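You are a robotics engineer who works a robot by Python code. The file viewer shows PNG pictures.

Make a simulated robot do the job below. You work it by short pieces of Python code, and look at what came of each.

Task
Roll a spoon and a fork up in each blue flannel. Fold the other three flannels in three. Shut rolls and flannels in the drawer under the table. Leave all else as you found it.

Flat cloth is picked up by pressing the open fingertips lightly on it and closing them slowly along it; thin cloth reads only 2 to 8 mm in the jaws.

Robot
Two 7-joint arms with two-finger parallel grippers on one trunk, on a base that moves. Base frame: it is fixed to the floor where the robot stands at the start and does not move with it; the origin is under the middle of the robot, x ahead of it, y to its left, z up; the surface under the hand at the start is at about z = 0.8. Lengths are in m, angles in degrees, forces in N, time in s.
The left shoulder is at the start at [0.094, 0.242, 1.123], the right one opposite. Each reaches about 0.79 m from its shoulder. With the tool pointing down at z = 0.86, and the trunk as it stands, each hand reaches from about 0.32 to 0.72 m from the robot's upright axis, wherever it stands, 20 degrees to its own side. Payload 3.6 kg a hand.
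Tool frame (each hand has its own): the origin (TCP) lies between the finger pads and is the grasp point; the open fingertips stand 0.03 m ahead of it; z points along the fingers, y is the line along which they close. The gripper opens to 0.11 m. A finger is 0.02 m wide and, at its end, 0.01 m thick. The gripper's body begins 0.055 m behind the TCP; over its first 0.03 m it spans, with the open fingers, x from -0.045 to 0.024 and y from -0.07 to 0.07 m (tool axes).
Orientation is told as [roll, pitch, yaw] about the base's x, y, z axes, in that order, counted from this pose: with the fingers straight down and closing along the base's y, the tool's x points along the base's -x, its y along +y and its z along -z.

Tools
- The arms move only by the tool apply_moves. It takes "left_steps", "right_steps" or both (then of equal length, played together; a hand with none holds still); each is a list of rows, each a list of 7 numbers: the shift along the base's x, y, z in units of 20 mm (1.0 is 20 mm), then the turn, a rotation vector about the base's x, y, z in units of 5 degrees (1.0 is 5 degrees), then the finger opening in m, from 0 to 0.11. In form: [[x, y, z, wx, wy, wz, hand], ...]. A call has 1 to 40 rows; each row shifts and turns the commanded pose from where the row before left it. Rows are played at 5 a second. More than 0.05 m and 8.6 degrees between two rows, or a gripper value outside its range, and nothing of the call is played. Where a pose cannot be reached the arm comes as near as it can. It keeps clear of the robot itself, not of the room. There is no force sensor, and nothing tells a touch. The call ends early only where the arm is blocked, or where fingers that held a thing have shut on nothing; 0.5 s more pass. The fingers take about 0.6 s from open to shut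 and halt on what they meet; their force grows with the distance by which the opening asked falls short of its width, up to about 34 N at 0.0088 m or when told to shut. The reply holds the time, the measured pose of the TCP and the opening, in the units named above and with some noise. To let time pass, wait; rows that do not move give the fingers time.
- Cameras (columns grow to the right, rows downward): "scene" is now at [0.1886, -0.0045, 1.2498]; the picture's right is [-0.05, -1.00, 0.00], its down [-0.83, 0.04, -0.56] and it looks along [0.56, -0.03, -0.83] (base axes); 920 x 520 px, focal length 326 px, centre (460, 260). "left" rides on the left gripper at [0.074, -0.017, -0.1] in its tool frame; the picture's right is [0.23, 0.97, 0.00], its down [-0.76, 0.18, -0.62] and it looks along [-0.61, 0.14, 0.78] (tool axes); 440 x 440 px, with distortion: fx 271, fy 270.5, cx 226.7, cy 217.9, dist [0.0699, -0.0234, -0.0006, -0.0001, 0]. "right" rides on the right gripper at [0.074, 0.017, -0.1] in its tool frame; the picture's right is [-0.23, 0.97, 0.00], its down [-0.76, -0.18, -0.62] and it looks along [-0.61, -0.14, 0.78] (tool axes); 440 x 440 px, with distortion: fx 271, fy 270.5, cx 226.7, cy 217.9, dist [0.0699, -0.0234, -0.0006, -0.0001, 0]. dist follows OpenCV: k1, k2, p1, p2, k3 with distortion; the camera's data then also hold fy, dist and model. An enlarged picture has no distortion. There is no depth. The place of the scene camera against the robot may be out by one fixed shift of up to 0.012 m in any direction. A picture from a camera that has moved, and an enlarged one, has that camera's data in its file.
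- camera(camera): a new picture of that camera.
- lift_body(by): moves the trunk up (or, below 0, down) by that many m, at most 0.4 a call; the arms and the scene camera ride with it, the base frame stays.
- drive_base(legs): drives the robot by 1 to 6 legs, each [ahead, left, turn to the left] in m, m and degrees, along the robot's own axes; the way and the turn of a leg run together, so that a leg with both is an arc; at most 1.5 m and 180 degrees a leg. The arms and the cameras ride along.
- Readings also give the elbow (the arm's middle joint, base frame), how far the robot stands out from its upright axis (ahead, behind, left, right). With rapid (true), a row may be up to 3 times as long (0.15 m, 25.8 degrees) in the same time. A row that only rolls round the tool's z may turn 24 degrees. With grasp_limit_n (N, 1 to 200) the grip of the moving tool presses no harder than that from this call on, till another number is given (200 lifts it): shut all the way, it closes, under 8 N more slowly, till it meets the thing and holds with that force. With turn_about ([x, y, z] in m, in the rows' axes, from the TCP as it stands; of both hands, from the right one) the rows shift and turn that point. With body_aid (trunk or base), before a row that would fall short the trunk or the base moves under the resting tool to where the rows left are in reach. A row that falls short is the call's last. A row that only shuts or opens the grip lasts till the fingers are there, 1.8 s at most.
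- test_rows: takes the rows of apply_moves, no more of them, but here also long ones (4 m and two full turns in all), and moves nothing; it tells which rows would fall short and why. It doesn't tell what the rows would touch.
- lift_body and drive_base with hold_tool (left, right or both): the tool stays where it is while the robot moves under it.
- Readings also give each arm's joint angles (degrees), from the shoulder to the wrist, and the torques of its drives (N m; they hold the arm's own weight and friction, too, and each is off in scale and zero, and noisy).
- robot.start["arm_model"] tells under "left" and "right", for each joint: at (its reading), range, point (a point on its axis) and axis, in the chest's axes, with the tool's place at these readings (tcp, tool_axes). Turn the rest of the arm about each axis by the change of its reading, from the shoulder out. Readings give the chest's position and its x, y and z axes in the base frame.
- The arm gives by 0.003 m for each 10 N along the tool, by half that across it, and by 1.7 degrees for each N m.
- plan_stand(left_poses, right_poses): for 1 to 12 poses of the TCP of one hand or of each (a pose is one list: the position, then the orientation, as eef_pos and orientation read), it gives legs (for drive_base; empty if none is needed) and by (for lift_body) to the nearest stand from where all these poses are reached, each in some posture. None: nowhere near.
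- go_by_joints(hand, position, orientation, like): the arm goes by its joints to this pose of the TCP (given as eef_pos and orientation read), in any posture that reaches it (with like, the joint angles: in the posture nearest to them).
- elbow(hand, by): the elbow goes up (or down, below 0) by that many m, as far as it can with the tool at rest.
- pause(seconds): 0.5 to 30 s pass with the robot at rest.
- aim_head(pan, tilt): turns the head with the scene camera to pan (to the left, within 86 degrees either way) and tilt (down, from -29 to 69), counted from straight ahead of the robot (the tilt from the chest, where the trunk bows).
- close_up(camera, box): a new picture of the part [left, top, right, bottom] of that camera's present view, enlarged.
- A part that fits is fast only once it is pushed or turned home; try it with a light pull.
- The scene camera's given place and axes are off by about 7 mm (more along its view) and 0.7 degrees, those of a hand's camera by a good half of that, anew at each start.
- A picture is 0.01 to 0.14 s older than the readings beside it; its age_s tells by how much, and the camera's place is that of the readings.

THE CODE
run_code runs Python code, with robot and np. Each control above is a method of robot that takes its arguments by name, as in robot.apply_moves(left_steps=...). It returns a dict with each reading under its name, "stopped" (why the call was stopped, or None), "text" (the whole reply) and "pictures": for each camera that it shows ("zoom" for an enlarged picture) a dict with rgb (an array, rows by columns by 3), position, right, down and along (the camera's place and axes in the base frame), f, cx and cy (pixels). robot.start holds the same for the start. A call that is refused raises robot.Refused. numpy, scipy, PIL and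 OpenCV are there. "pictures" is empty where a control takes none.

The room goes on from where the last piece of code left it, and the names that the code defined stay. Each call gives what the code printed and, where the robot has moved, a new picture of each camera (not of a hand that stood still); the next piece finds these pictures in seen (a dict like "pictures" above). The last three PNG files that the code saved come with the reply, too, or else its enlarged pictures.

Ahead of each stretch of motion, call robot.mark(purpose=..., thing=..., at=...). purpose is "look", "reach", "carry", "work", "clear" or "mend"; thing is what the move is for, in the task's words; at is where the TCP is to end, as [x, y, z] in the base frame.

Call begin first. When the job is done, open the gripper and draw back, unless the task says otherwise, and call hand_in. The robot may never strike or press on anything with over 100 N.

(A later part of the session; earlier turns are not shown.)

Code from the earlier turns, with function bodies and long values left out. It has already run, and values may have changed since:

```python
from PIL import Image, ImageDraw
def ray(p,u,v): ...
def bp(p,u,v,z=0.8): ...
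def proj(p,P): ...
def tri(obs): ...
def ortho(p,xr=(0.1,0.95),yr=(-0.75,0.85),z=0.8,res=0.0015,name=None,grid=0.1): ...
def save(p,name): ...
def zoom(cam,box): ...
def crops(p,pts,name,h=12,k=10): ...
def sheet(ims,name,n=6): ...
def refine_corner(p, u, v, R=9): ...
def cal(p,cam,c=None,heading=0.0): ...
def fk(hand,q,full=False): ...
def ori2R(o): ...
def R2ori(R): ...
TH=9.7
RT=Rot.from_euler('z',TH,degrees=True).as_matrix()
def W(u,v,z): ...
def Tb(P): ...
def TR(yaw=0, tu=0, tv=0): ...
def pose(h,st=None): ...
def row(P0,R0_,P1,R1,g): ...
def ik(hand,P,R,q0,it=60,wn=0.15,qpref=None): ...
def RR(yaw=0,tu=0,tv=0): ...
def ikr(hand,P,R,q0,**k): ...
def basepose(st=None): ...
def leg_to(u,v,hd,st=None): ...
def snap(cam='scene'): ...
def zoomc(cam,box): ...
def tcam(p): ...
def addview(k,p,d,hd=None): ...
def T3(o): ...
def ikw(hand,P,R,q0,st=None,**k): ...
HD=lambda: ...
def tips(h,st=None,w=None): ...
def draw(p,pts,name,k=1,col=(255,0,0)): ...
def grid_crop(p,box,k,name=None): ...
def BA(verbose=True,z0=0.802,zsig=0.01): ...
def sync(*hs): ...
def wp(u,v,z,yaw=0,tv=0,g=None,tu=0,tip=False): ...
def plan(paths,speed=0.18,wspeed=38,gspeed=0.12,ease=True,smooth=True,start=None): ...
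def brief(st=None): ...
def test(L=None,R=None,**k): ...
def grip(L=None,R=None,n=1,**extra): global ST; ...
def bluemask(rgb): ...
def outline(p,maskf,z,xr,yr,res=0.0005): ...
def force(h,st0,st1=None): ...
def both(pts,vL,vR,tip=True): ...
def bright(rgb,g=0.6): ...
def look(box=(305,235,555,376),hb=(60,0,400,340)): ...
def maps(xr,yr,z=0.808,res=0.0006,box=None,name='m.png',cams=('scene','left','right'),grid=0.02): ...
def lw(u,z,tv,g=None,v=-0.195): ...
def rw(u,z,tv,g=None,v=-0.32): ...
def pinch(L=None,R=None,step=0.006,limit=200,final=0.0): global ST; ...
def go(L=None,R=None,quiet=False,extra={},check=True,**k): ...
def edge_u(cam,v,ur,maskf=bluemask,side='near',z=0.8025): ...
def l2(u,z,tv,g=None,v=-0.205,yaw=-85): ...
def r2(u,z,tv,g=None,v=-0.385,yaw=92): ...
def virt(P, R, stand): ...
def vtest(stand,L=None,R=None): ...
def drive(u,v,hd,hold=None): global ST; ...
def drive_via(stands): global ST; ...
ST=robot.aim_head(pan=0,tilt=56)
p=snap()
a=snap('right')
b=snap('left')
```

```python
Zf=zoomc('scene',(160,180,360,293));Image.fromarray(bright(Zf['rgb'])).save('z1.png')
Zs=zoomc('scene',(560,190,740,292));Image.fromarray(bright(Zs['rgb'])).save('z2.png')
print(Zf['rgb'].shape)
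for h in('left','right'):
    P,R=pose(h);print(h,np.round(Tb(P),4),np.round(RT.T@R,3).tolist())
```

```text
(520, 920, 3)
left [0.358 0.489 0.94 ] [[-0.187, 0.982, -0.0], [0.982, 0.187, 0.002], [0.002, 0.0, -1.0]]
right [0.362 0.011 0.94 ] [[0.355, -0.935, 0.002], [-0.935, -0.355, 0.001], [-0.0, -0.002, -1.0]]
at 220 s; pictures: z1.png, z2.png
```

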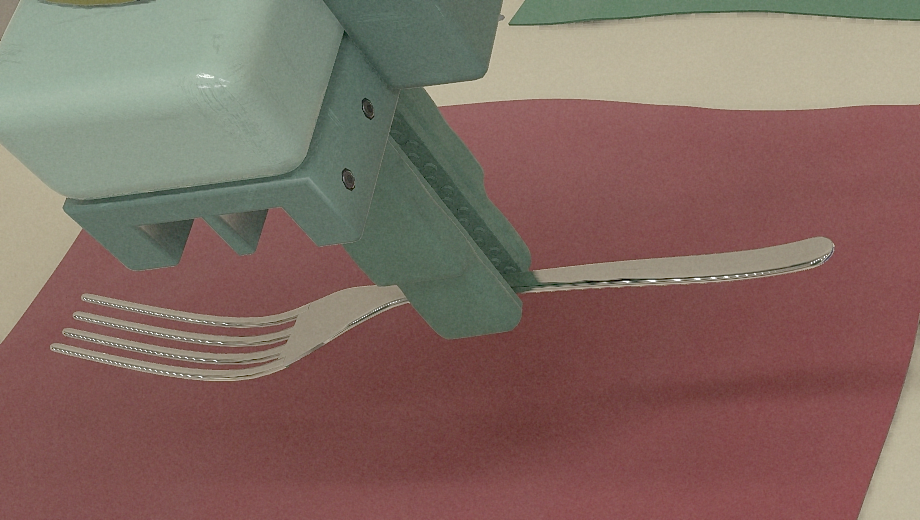

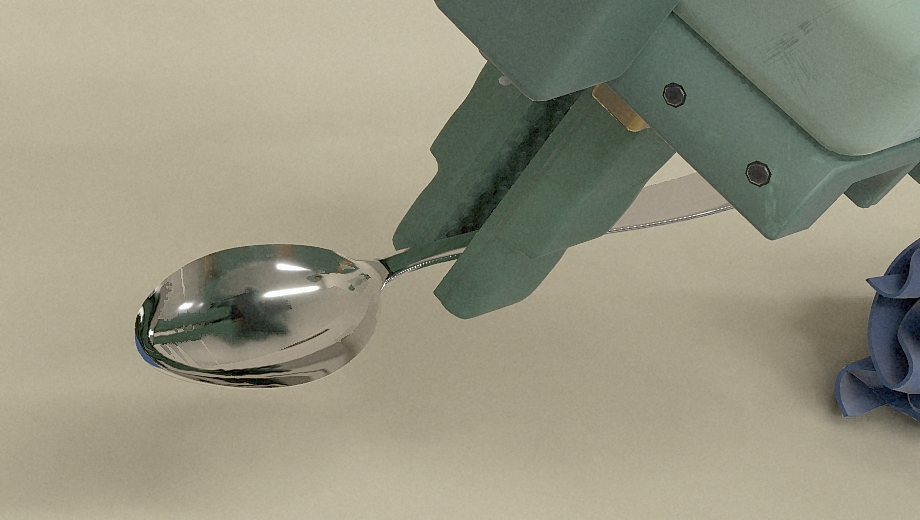

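```python
def intool(p,u,v,h,yoff=0):
    P,R=pose(h);d=ray(p,u,v);o=np.array(p['position'])
    n=R[:,1];t=((P+n*yoff-o)@n)/(d@n);X=o+d*t
    return np.round(R.T@(X-P),4)
for nm,uv in dict(tips=(66,324),root=(288,338),neck=(385,296),end=(834,250)).items(): print('fork',nm,intool(Zf,*uv,'left'))
for nm,uv in dict(tip=(137,325),junc=(385,272)).items(): print('spoon',nm,intool(Zs,*uv,'right'))
bl=zoomc('left',(180,0,320,140));Image.fromarray(bright(bl['rgb'])).save('z1.png')
maps((0.26,0.56),(0.08,0.39),z=0.8025,res=0.0006,cams=('scene',))
```

```text
fork tips [ 0.1   -0.     0.017]
fork root [0.055 0.    0.035]
fork neck [ 0.024 -0.     0.024]
fork end [-0.094 -0.     0.031]
spoon tip [-0.094  0.     0.009]
spoon junc [-0.021 -0.     0.023]
at 220 s; pictures: z1.png, m.png
```

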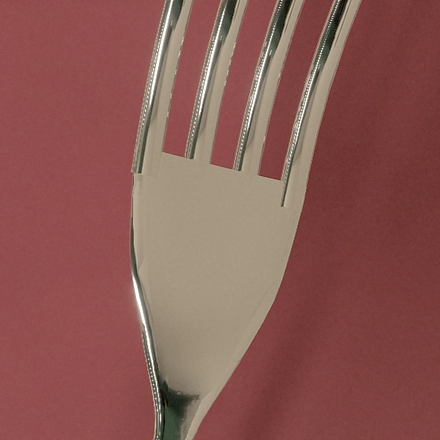

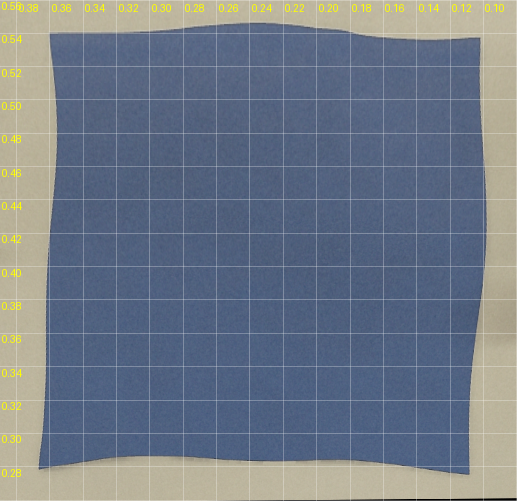

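```python
robot.mark(purpose='carry',thing='spoon',at=W(0.384,0.231,0.8365).tolist())
st0=ST
go(R=[wp(0.380,0.19,0.875,94,0,tip=True),wp(0.384,0.231,0.825,90,0,tip=True),wp(0.384,0.231,0.8065,90,0,tip=True)],
   L=[wp(0.37,0.47,0.905,-84,-4,tip=True),wp(0.382,0.455,0.89,-89,-8,tip=True),wp(0.384,0.45,0.885,-90,-8,tip=True)],speed=[0.2,0.12,0.05])
Z,b,a=look(box=(350,190,580,345))
```

```text
t=223.2 stopped=None
 L tcp[0.3799, 0.4493, 0.9147] err[0.1, -0.7, -0.0]mm 0.2deg w=0.0074 q=[83, 49, -71, 117, 114, -119, 14] tq=[12.89, 1.24, 6.9, 1.22, -0.15, -0.15, -0.15]
 R tcp[0.3839, 0.2303, 0.8366] err[-0.1, -0.7, 0.1]mm 0.2deg w=0.0057 q=[82, 13, -82, 91, 108, -115, 24] tq=[13.84, -1.19, 6.61, 2.13, 0.01, 0.0, 0.01]
at 223 s; pictures: scene, right, left, z1.png, z2.png
```

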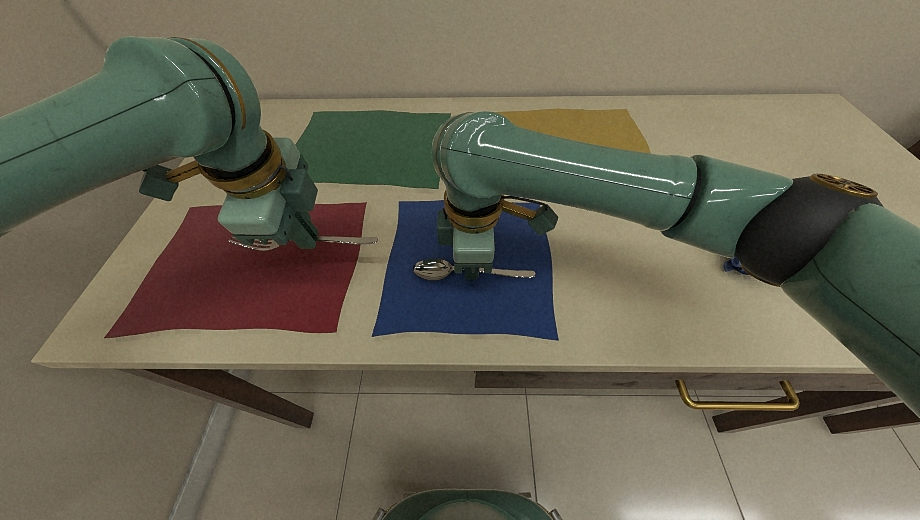

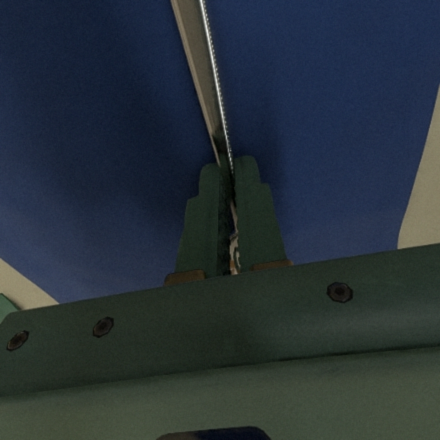

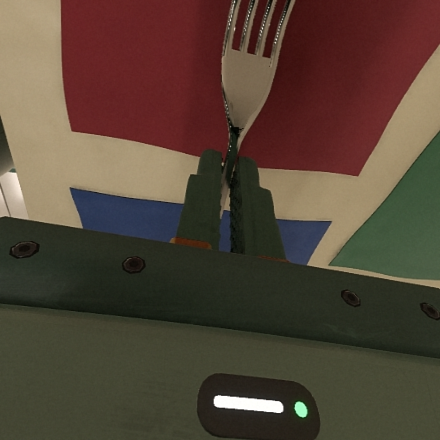

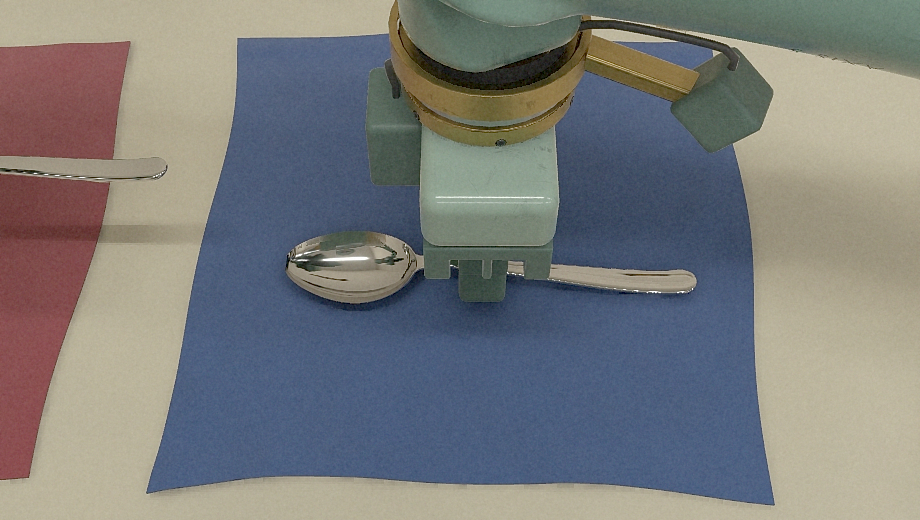

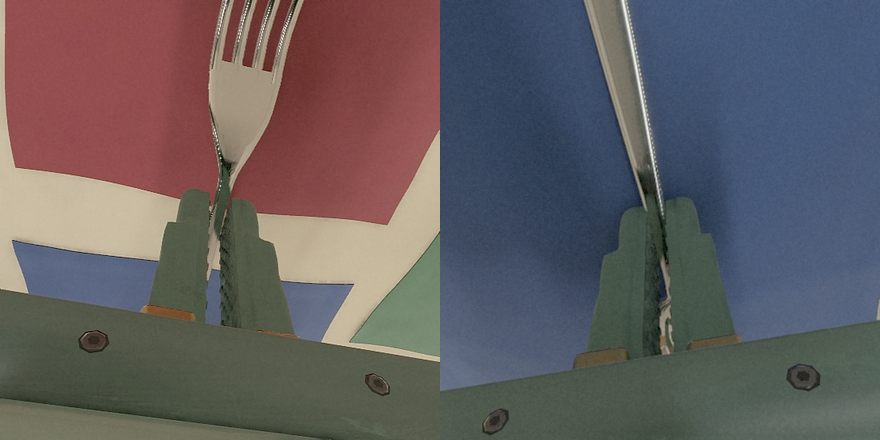

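```python
print([np.round(Tb(bp(Z,*uv,z)),4) for uv,z in(((287,262),0.818),((420,263),0.812),((697,282),0.808))])
robot.mark(purpose='clear',thing='spoon',at=W(0.384,0.231,0.8345).tolist())
go(R=[wp(0.384,0.231,0.8045,91.5,0,tip=True)],speed=0.03,quiet=True)
grip(R=0.02)
robot.mark(purpose='carry',thing='fork',at=W(0.380,0.231,0.875).tolist())
go(R=[wp(0.384,0.229,0.84,91,0,0.022,tip=True),wp(0.36,0.15,0.87,90,0,0.026,tip=True),wp(0.31,0.06,0.865,90,3,0.026,tip=True)],
   L=[wp(0.384,0.44,0.885,-90,-8,tip=True),wp(0.384,0.35,0.875,-90,-8,tip=True),wp(0.384,0.235,0.85,-90,-8,tip=True)],speed=[0.12,0.2,0.18])
Z,b,a=look(box=(350,190,580,345))
```

```text
[array([0.383, 0.316, 0.818]), array([0.387, 0.256, 0.812]), array([0.379, 0.129, 0.808])]
t=225.1 stopped=None
 L tcp[0.3796, 0.4495, 0.915] err[-0.3, -0.5, 0.3]mm 0.2deg w=0.0074 q=[83, 49, -71, 117, 114, -119, 14] tq=[12.98, 0.8, 6.89, 1.24, -0.16, -0.15, -0.15]
 R tcp[0.3841, 0.2305, 0.8338] err[0.1, -0.5, -0.7]mm 0.2deg w=0.0198 q=[81, 13, -81, 90, 108, -114, 22] tq=[14.24, -1.75, 6.38, 2.12, 0.01, -0.08, 0.08]
t=227.5 stopped=None
 L tcp[0.3792, 0.2348, 0.8799] err[-0.6, -0.2, 0.2]mm 0.4deg w=0.0074 q=[86, 12, -81, 98, 107, -119, 32] tq=[14.45, -1.44, 7.49, 2.07, -0.24, -0.1, -0.21]
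 R tcp[0.3112, 0.0598, 0.8945] err[-0.3, -0.2, -0.5]mm 0.1deg w=0.0258 q=[85, 47, -78, 124, 123, -119, 26] tq=[11.25, 0.98, 6.42, 0.95, 0.1, -0.08, -0.06]
at 228 s; pictures: scene, right, left, z1.png, z2.png
```

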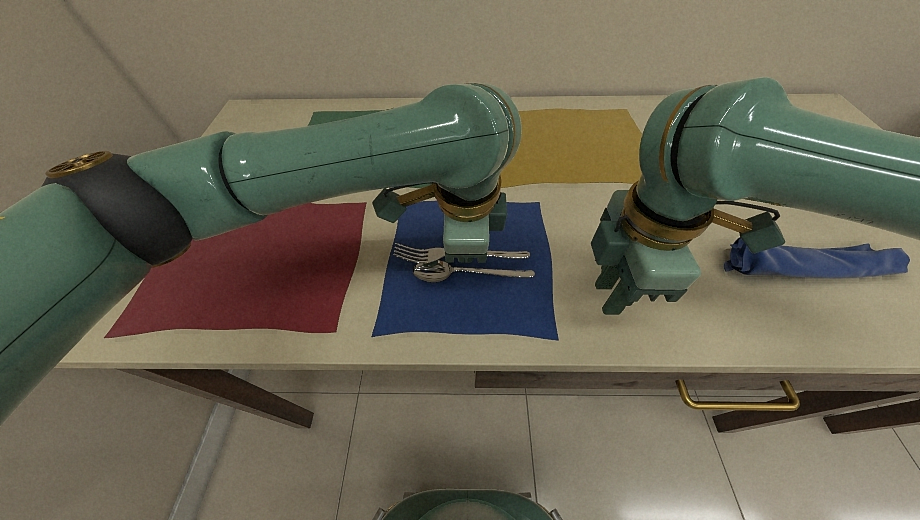

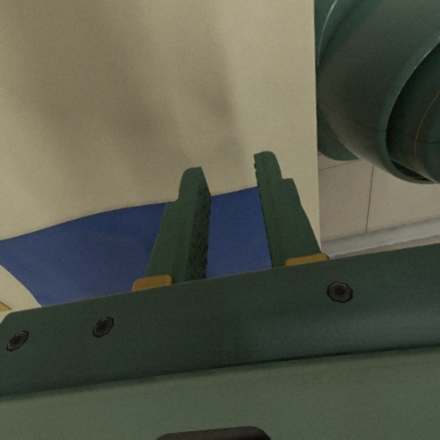

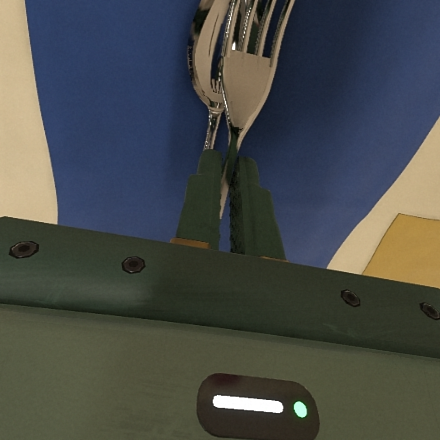

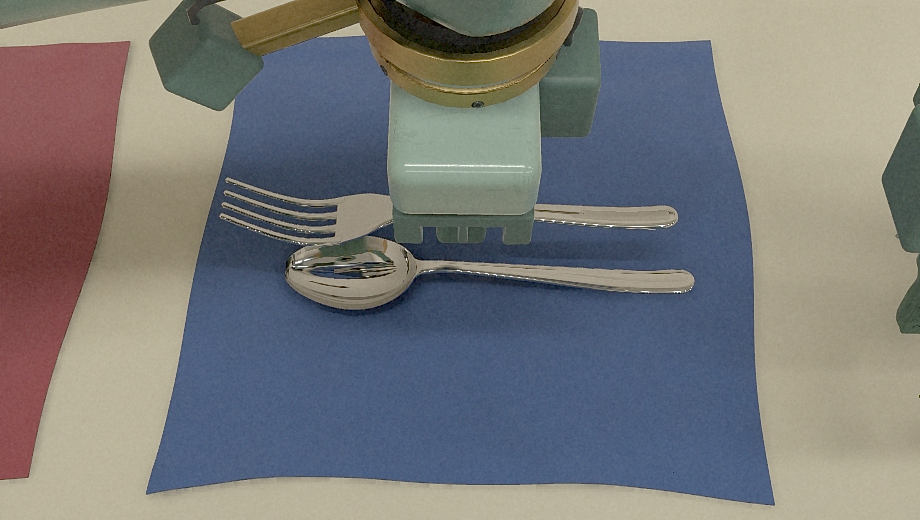

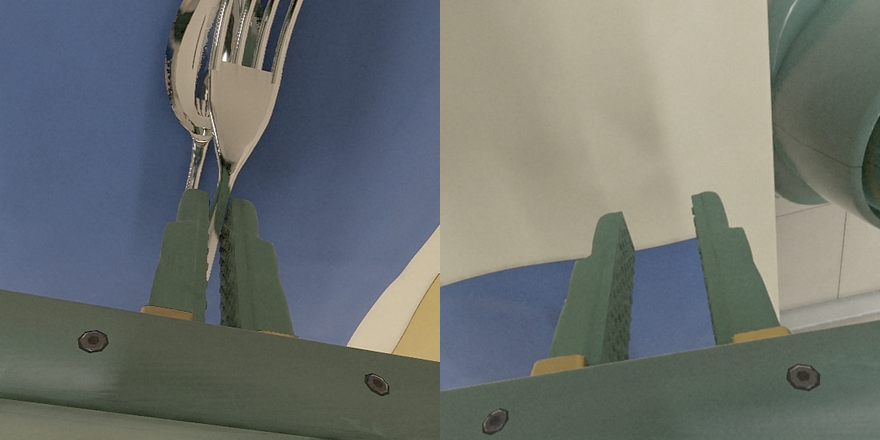

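```python
print('fork root',T3([(Z,337,221),(b,247,66)]))
print('spoon junction',T3([(Z,416,266),(b,202,136)]))
print('fork tips/end',[np.round(Tb(bp(Z,*uv,z)),4) for uv,z in(((224,198),0.866),((678,216),0.853))])
print('spoon',[np.round(Tb(bp(Z,*uv,z)),4) for uv,z in(((286,268),0.815),((416,266),0.814),((693,281),0.807))])
print(np.round(Tb(pose('left')[0]+0.03*pose('left')[1][:,2]),4))
```

```text
fork root (array([0.379, 0.289, 0.857]), [array([ 0.2, -0.1]), array([-0.1, -0.3])])
spoon junction (array([0.375, 0.257, 0.827]), [array([-0.5,  0.4]), array([0.3, 0.7])])
fork tips/end [array([0.384, 0.336, 0.866]), array([0.384, 0.144, 0.853])]
spoon [array([0.382, 0.317, 0.815]), array([0.384, 0.257, 0.814]), array([0.38 , 0.13 , 0.807])]
[0.383 0.235 0.85 ]
at 228 s; pictures: none, as the robot has not moved
```

```python
robot.mark(purpose='carry',thing='fork',at=W(0.378,0.226,0.845).tolist())
st0=ST
go(L=[wp(0.382,0.227,0.83,-91,-7,tip=True),wp(0.382,0.226,0.816,-91,-7,tip=True)],speed=[0.08,0.04])
print(force('left',st0))
Z,b,a=look(box=(380,215,560,317))
```

```text
t=228.8 stopped=None
 L tcp[0.3774, 0.2252, 0.848] err[-0.9, -0.8, 2.2]mm 0.2deg w=0.0074 q=[82, 10, -82, 95, 102, -116, 29] tq=[13.29, -2.25, 5.8, 1.5, -0.13, -0.15, -0.17]
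 R tcp[0.3111, 0.0597, 0.8949] err[-0.5, -0.3, -0.1]mm 0.1deg w=0.0258 q=[85, 47, -78, 124, 123, -119, 26] tq=[10.72, 0.51, 6.18, 1.02, -0.03, 0.04, -0.01]
[ 0.1 -0.2  4.3]
at 229 s; pictures: scene, left, z1.png, z2.png
```

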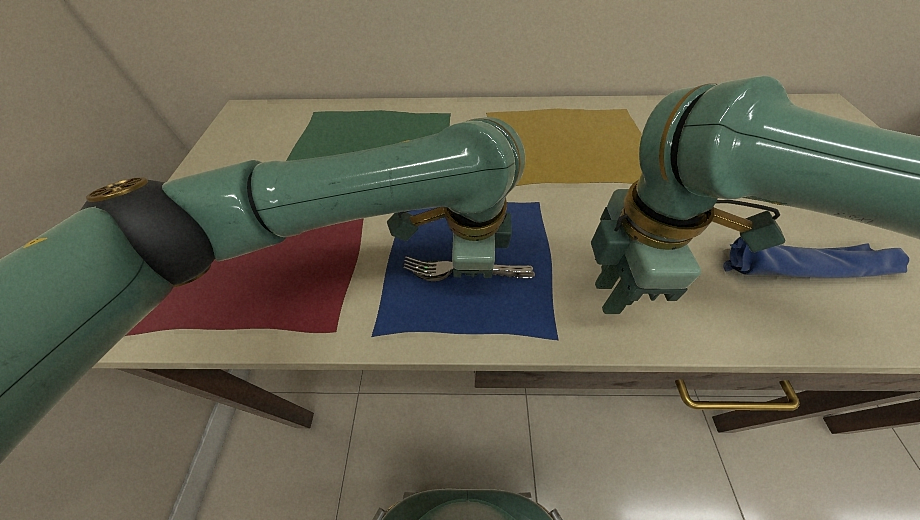

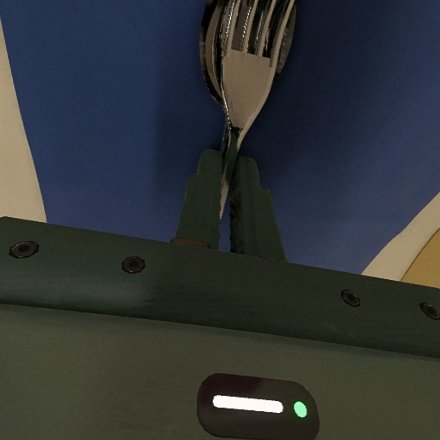

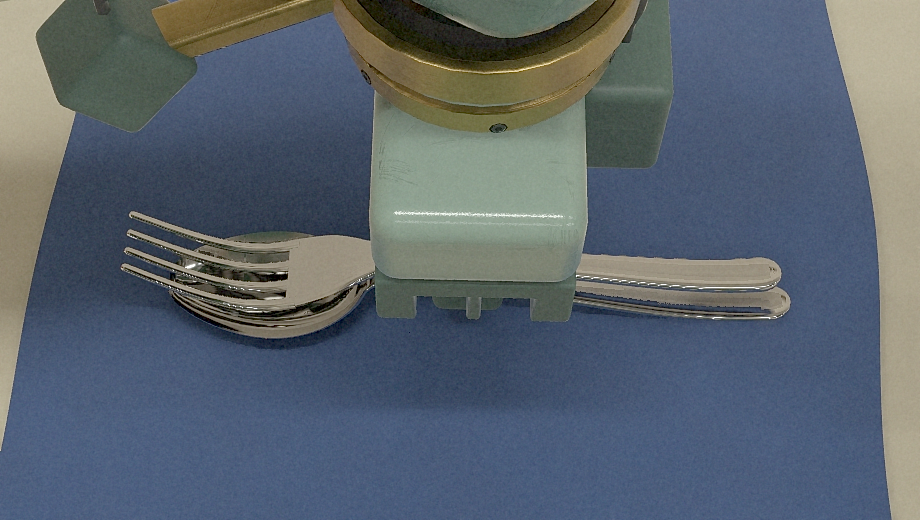

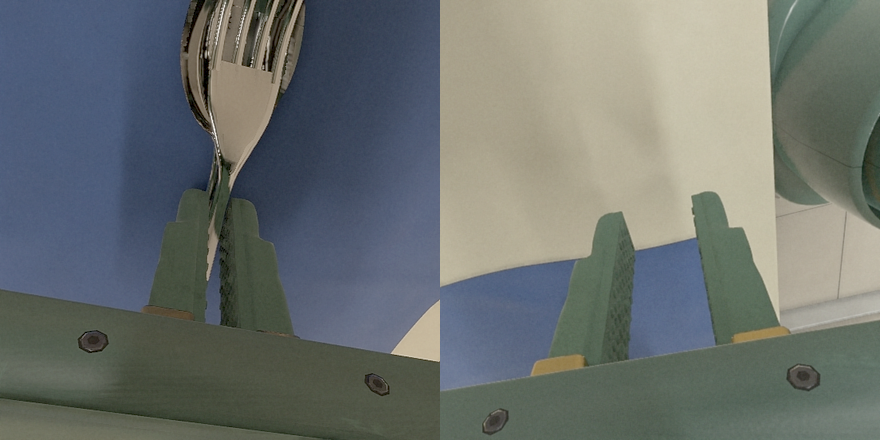

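```python
robot.mark(purpose='clear',thing='fork',at=W(0.378,0.226,0.87).tolist())
grip(L=0.021)
robot.mark(purpose='reach',thing='blue flannel',at=W(0.293,0.321,0.85).tolist())
go(L=[wp(0.381,0.226,0.845,-91,-6,0.022,tip=True),wp(0.33,0.29,0.85,-90,-4,0.026,tip=True),wp(0.294,0.321,0.822,-90,-3,0.026,tip=True)],
   R=[wp(0.308,0.065,0.862,90,2,0.026,tip=True),wp(0.296,0.11,0.845,90,-1,0.026,tip=True),wp(0.291,0.141,0.822,90,-3,0.026,tip=True)],speed=[0.1,0.18,0.15])
print('L',edge_u('left',0.335,(0.26,0.31)),edge_u('left',0.321,(0.26,0.31)),'R',edge_u('right',0.128,(0.26,0.31)),edge_u('right',0.141,(0.26,0.31)))
Z,b,a=look(box=(350,190,580,345))
```

```text
t=229.3 stopped=None
 L tcp[0.3777, 0.2254, 0.848] err[-0.7, -0.6, 2.2]mm 0.3deg w=0.0212 q=[82, 10, -82, 95, 102, -116, 28] tq=[12.61, -1.13, 4.86, 1.36, 0.03, -0.15, -0.15]
 R tcp[0.3112, 0.0597, 0.8947] err[-0.4, -0.3, -0.3]mm 0.1deg w=0.0258 q=[85, 47, -78, 124, 123, -119, 26] tq=[11.04, 0.89, 6.13, 1.59, 0.06, -0.03, 0.03]
t=231.1 stopped=None
 L tcp[0.2915, 0.3206, 0.8519] err[-0.9, -0.4, -0.1]mm 0.2deg w=0.0244 q=[80, 30, -84, 123, 108, -118, 40] tq=[12.76, -1.06, 6.12, 1.81, 0.02, -0.2, -0.17]
 R tcp[0.2884, 0.1411, 0.8506] err[-1.0, 0.1, -1.4]mm 0.3deg w=0.0258 q=[80, 32, -84, 125, 108, -118, 40] tq=[10.85, 0.54, 6.52, 2.52, -0.15, 0.03, -0.07]
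L [np.float64(0.2773), np.float64(0.2794), np.float64(0.2809)] [np.float64(0.2797), np.float64(0.2812), np.float64(0.2818)] R [np.float64(0.2812), np.float64(0.2797), np.float64(0.2782)] [np.float64(0.2833), np.float64(0.2815), np.float64(0.28)]
at 231 s; pictures: scene, right, left, z1.png, z2.png
```

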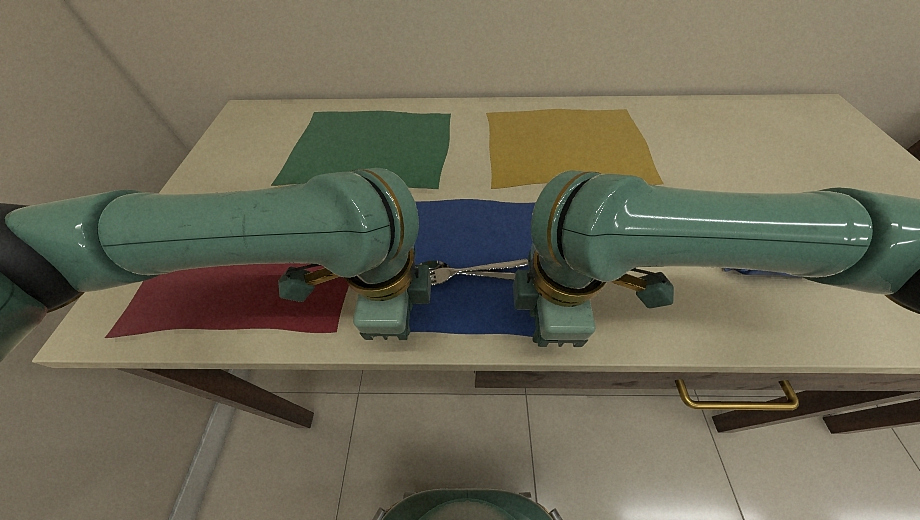

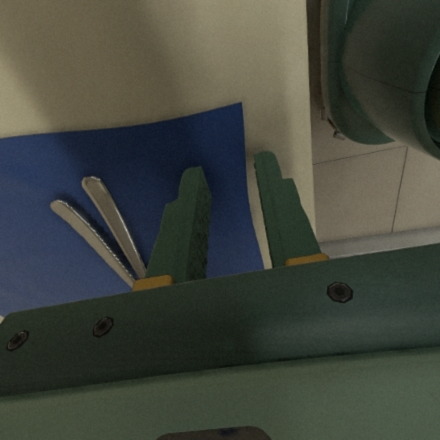

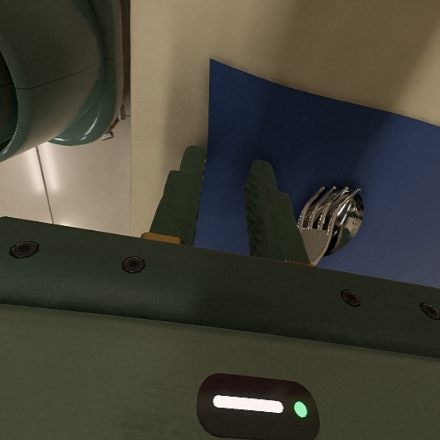

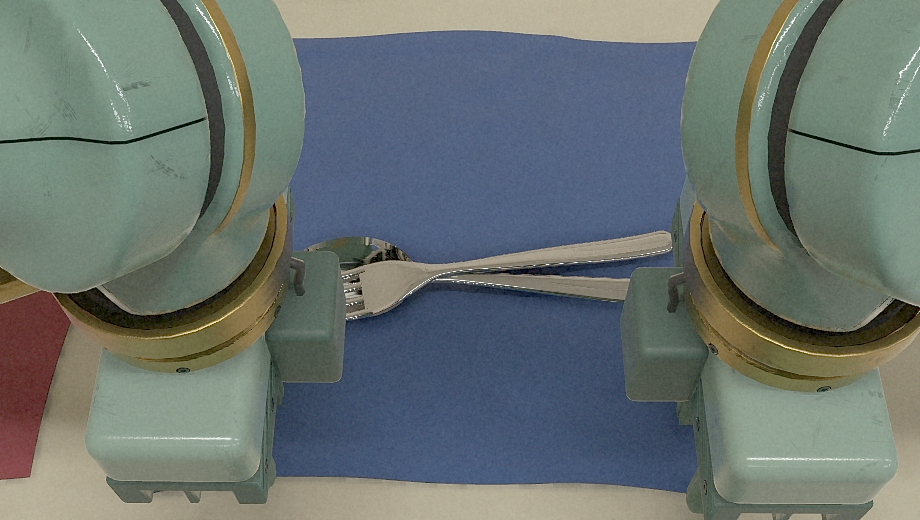

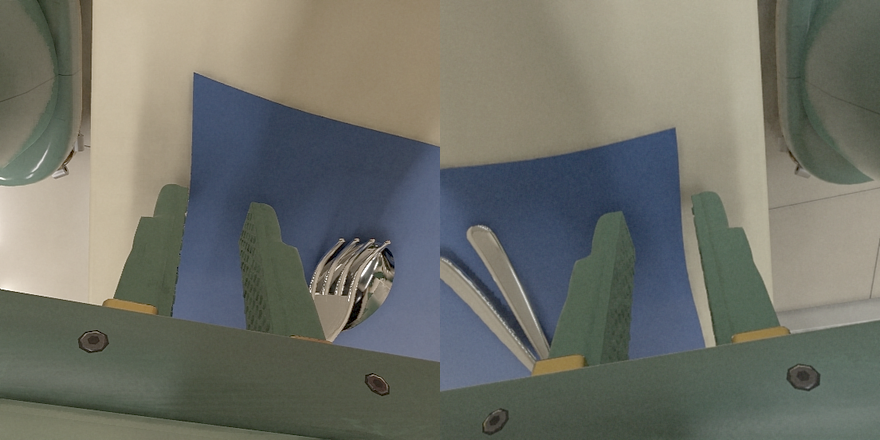

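```python
bz=zoomc('left',(270,160,390,280));az=zoomc('right',(30,160,170,300))
Image.fromarray(bright(np.hstack([bz['rgb'],az['rgb']]))).save('z2.png')
Zc=zoomc('scene',(410,240,540,313));Image.fromarray(bright(Zc['rgb'])).save('z1.png')
print([np.round(Tb(bp(Z,*uv,z)),4) for uv,z in(((670,241),0.806),((628,290),0.806),((430,272),0.818),((360,290),0.818),((360,317),0.818),((360,237),0.815))])
```

```text
[array([0.403, 0.138, 0.806]), array([0.376, 0.16 , 0.806]), array([0.378, 0.251, 0.818]), array([0.368, 0.282, 0.818]), array([0.354, 0.281, 0.818]), array([0.399, 0.284, 0.815])]
at 231 s; pictures: z2.png, z1.png
```

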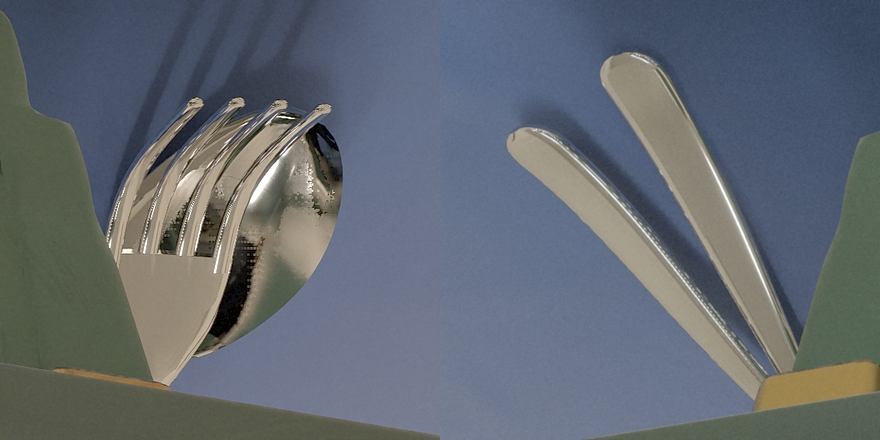

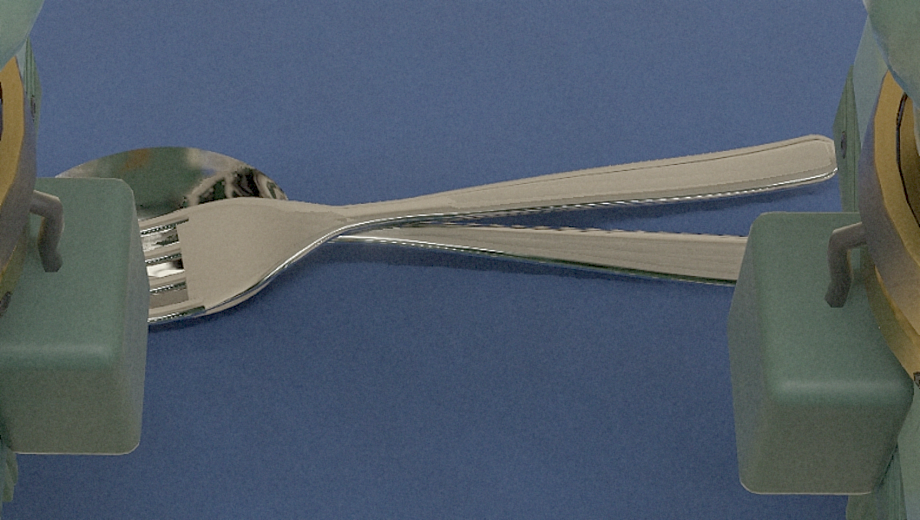

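```python
for nm,uv in dict(forkend=(515-440,140),spoonend=(625-440,60),fork_farside=(640-440,282),fork_nearside=(672-440,255),spoon_farside=(690-440,215),spoon_nearside=(735-440,190)).items():
    print(nm,[np.round(Tb(bp(az,*uv,z)),4)[:2] for z in(0.806,0.811)])
for nm,uv in dict(t1=(195,102),t4=(325,108)).items():
    print(nm,[np.round(Tb(bp(bz,*uv,z)),4)[:2] for z in(0.82,0.83)])
```

```text
forkend [array([0.409, 0.146]), array([0.404, 0.143])]
spoonend [array([0.375, 0.133]), array([0.371, 0.131])]
fork_farside [array([0.405, 0.19 ]), array([0.4  , 0.185])]
fork_nearside [array([0.393, 0.183]), array([0.388, 0.179])]
spoon_farside [array([0.382, 0.172]), array([0.378, 0.169])]
spoon_nearside [array([0.369, 0.168]), array([0.365, 0.164])]
t1 [array([0.351, 0.317]), array([0.344, 0.323])]
t4 [array([0.373, 0.32 ]), array([0.365, 0.326])]
at 231 s; pictures: none, as the robot has not moved
```

```python
robot.mark(purpose='mend',thing='fork',at=W(0.379,0.168,0.8345).tolist())
go(R=[wp(0.33,0.152,0.835,90,-1,0.04,tip=True),wp(0.384,0.168,0.828,90,0,0.054,tip=True),wp(0.386,0.168,0.8045,90,0,0.054,tip=True)],speed=[0.15,0.15,0.06],quiet=True)
go(R=[wp(0.379,0.168,0.8045,90,0,0.025,tip=True)],gspeed=0.035)
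Z,b,a=look(box=(410,240,540,313))
```

```text
t=234.7 stopped=None
 L tcp[0.2919, 0.3205, 0.8521] err[-0.6, -0.5, 0.1]mm 0.2deg w=0.0244 q=[80, 30, -84, 123, 108, -118, 40] tq=[12.35, -0.76, 6.44, 2.1, -0.04, -0.14, -0.16]
 R tcp[0.3788, 0.168, 0.8333] err[-0.2, -0.0, -1.2]mm 0.1deg w=0.0248 q=[79, 23, -79, 100, 108, -116, 23] tq=[13.82, -0.51, 6.43, 2.3, 0.02, -0.05, 0.06]
at 235 s; pictures: scene, right, z1.png, z2.png
```

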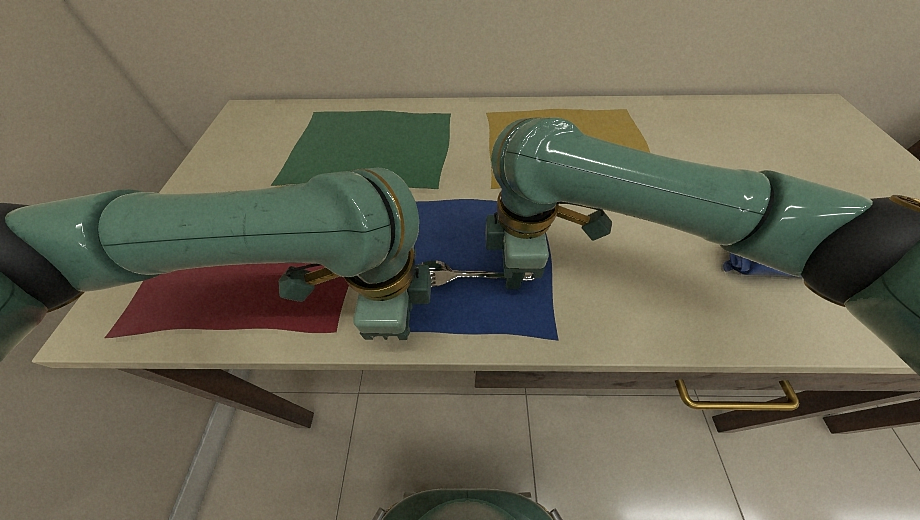

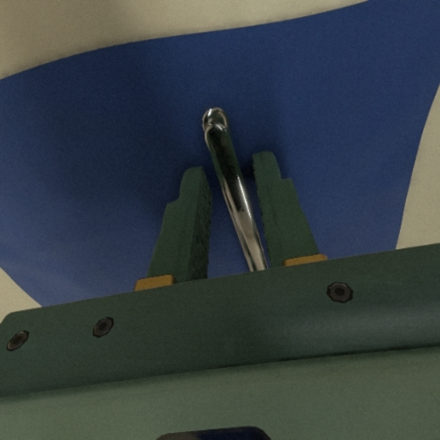

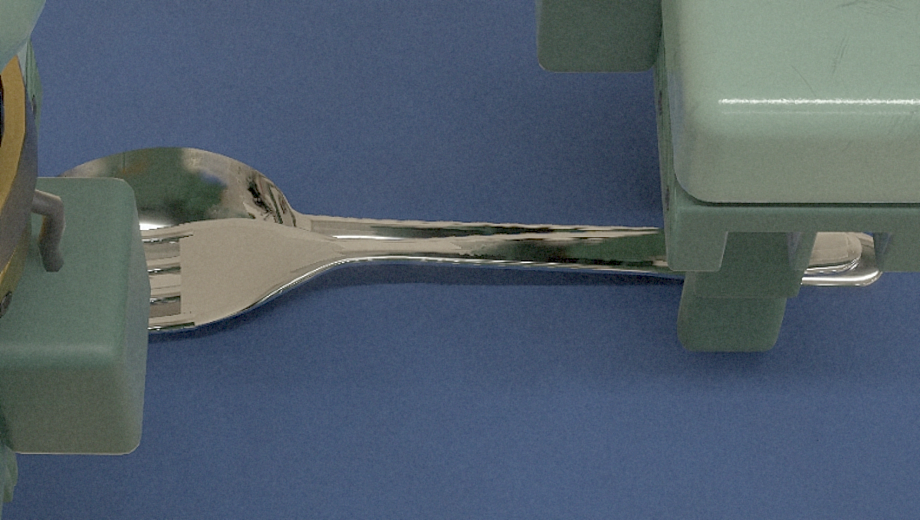

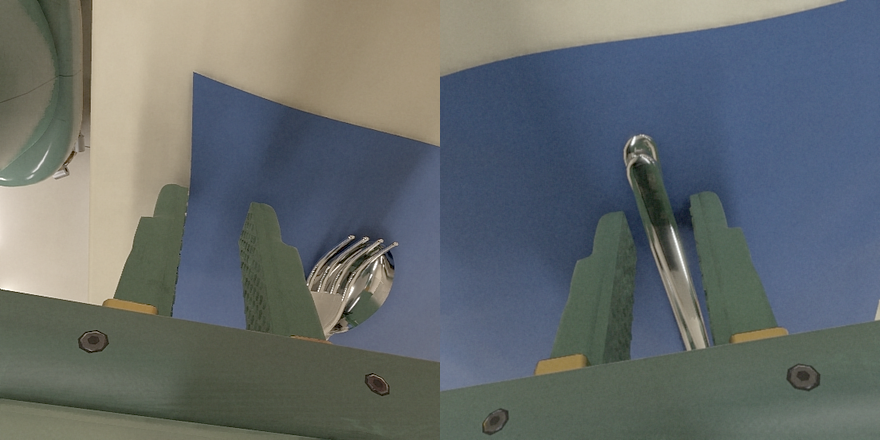

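```python
robot.mark(purpose='reach',thing='blue flannel',at=W(0.292,0.141,0.83).tolist())
go(R=[wp(0.379,0.168,0.832,90,0,0.028,tip=True),wp(0.33,0.152,0.838,90,-2,0.026,tip=True),wp(0.2935,0.141,0.818,90,-3,0.026,tip=True)],speed=[0.1,0.15,0.15],quiet=True)
st0=ST
go(L=[wp(0.2925,0.321,0.7995,-90,-3,0.026,tip=True)],R=[wp(0.2930,0.141,0.7998,90,-3,0.026,tip=True)],speed=0.05,quiet=True)
print(force('left',st0),force('right',st0))
pinch(L=(0.011,0,0),R=(0.011,0,0))
Z,b,a=look(box=(350,190,580,345))
```

```text
[ 3.1 -0.3  5.9] [-4.5 -1.8  6.9]
t=239.2 stopped=None
 L tcp[0.3004, 0.3206, 0.832] err[-1.5, -0.4, 2.5]mm 0.2deg w=0.0018 q=[78, 29, -84, 120, 104, -116, 36] tq=[10.35, 0.87, 4.78, 1.41, -0.3, -0.34, -0.19]
 R tcp[0.3005, 0.1416, 0.8312] err[-2.0, 0.6, 1.4]mm 0.2deg w=0.0023 q=[77, 32, -84, 121, 104, -116, 36] tq=[9.98, 0.61, 4.68, 1.45, -0.48, -0.21, 0.0]
at 239 s; pictures: scene, right, left, z1.png, z2.png
```

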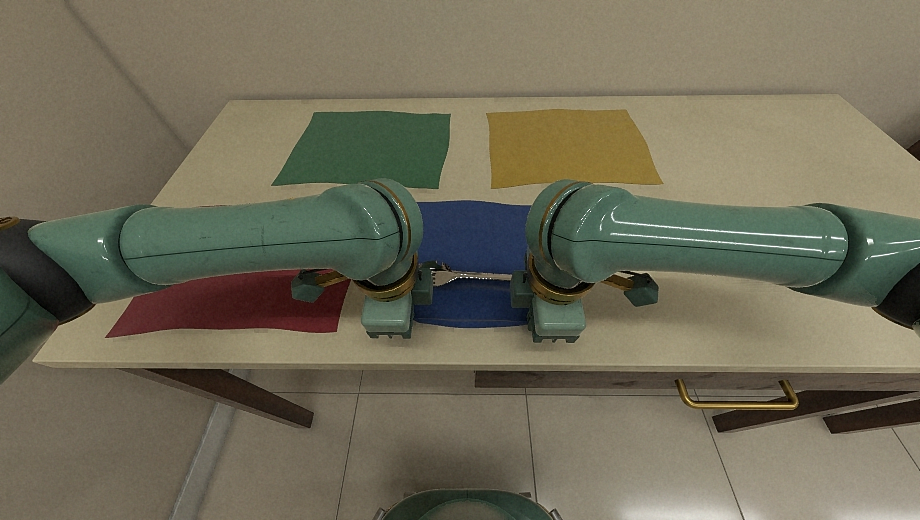

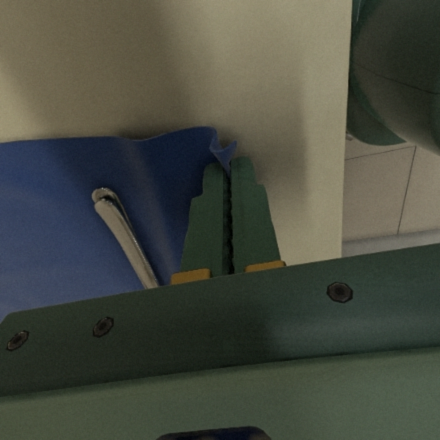

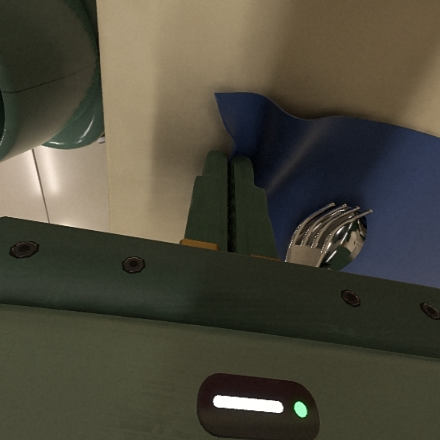

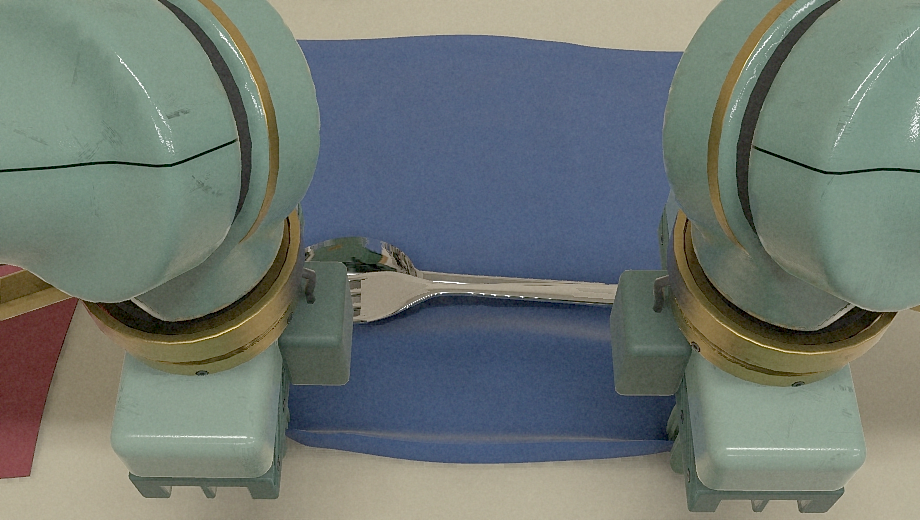

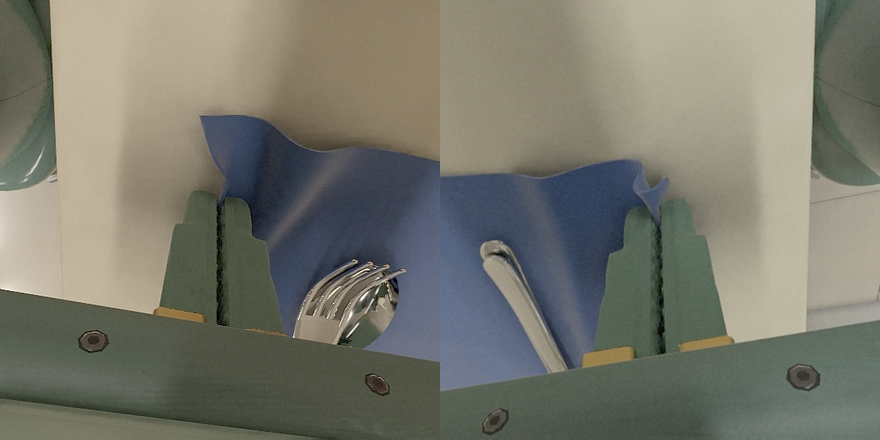

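```python
robot.mark(purpose='work',thing='blue flannel',at=W(0.408,0.231,0.86).tolist())
path=[(0.311,0.824,1),(0.338,0.847,9),(0.372,0.850,18)]
go(L=[wp(u,0.321,z,-90,tv,tip=True) for u,z,tv in path]+[wp(0.397,0.321,0.835,-90,24,tip=True)],
   R=[wp(u,0.141,z,90,tv,tip=True) for u,z,tv in path]+[wp(0.399,0.141,0.824,90,24,tip=True)],speed=0.08)
Z,b,a=look(box=(350,190,580,345))
```

```text
t=241.6 stopped=None
 L tcp[0.4085, 0.3208, 0.8626] err[-0.7, -0.2, 0.2]mm 0.2deg w=0.0016 q=[87, 15, -82, 70, 142, -130, 12] tq=[16.23, -0.61, 6.4, 1.63, 0.23, -0.03, -0.11]
 R tcp[0.4103, 0.1416, 0.8509] err[-0.9, 0.6, -0.5]mm 0.2deg w=0.0021 q=[86, 18, -82, 71, 140, -128, 10] tq=[15.6, 0.32, 6.0, 1.93, 0.17, 0.09, 0.06]
at 242 s; pictures: scene, right, left, z1.png, z2.png
```

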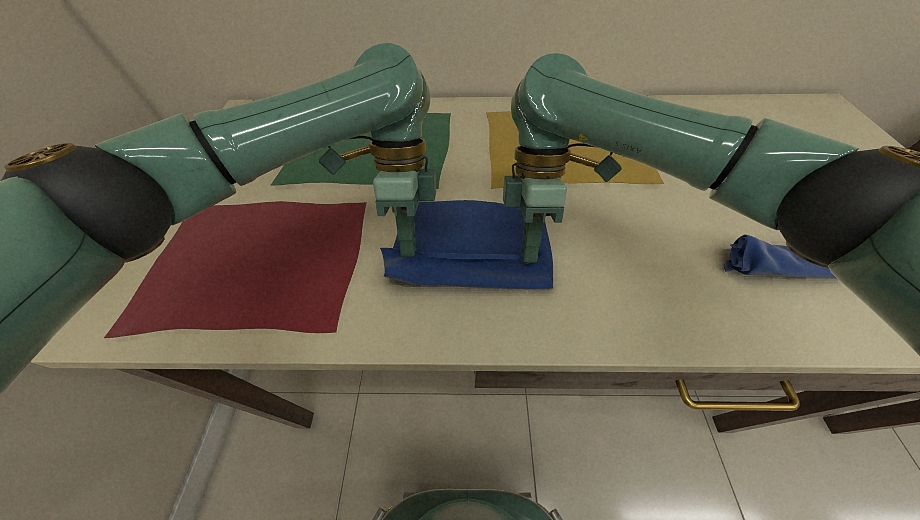

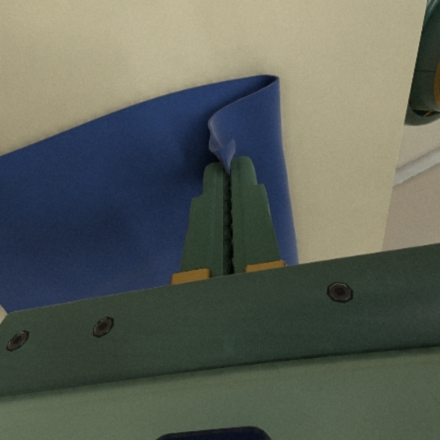

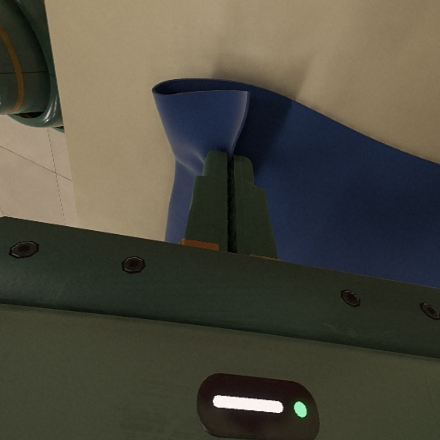

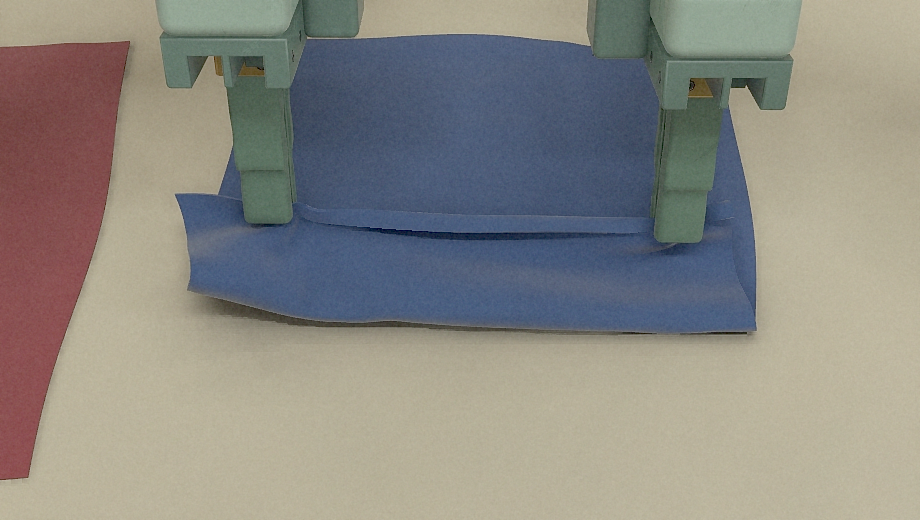

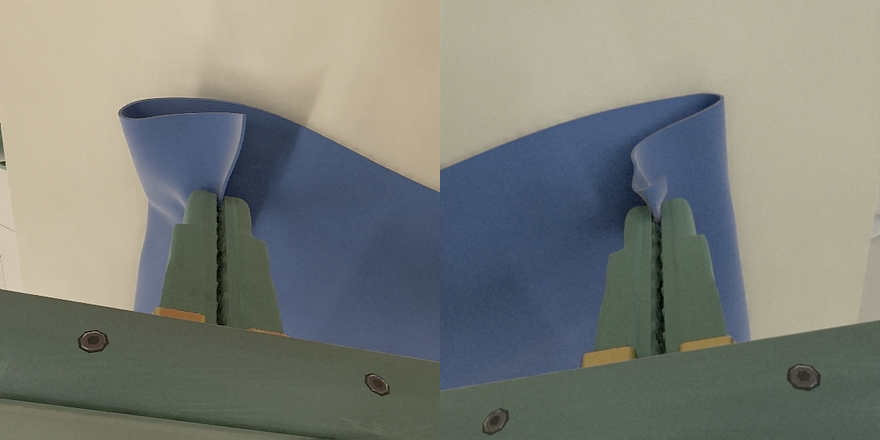

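```python
robot.mark(purpose='work',thing='blue flannel',at=W(0.42,0.231,0.845).tolist())
go(L=[wp(0.405,0.321,0.826,-90,24,tip=True)],R=[wp(0.414,0.141,0.815,90,24,tip=True)],speed=0.05,quiet=True)
robot.mark(purpose='clear',thing='blue flannel',at=W(0.445,0.231,0.845).tolist())
grip(L=0.018,R=0.018)
go(L=[wp(0.425,0.321,0.816,-90,22,0.02,tip=True),wp(0.445,0.321,0.825,-90,18,0.022,tip=True)],R=[wp(0.434,0.141,0.810,90,22,0.02,tip=True),wp(0.452,0.141,0.822,90,18,0.022,tip=True)],speed=0.07,quiet=True)
Z,b,a=look(box=(350,190,580,345))
```

```text
t=243.2 stopped=None
 L tcp[0.4169, 0.3213, 0.8533] err[-0.3, 0.3, -0.1]mm 0.3deg w=0.0177 q=[86, 14, -81, 66, 140, -130, 10] tq=[17.2, -1.6, 5.96, 1.49, 0.33, -0.04, -0.13]
 R tcp[0.4259, 0.1413, 0.8414] err[-0.3, 0.3, -1.0]mm 0.3deg w=0.0182 q=[85, 15, -81, 64, 138, -129, 7] tq=[15.99, -0.9, 5.75, 1.6, 0.34, -0.03, -0.05]
at 244 s; pictures: scene, right, left, z1.png, z2.png
```

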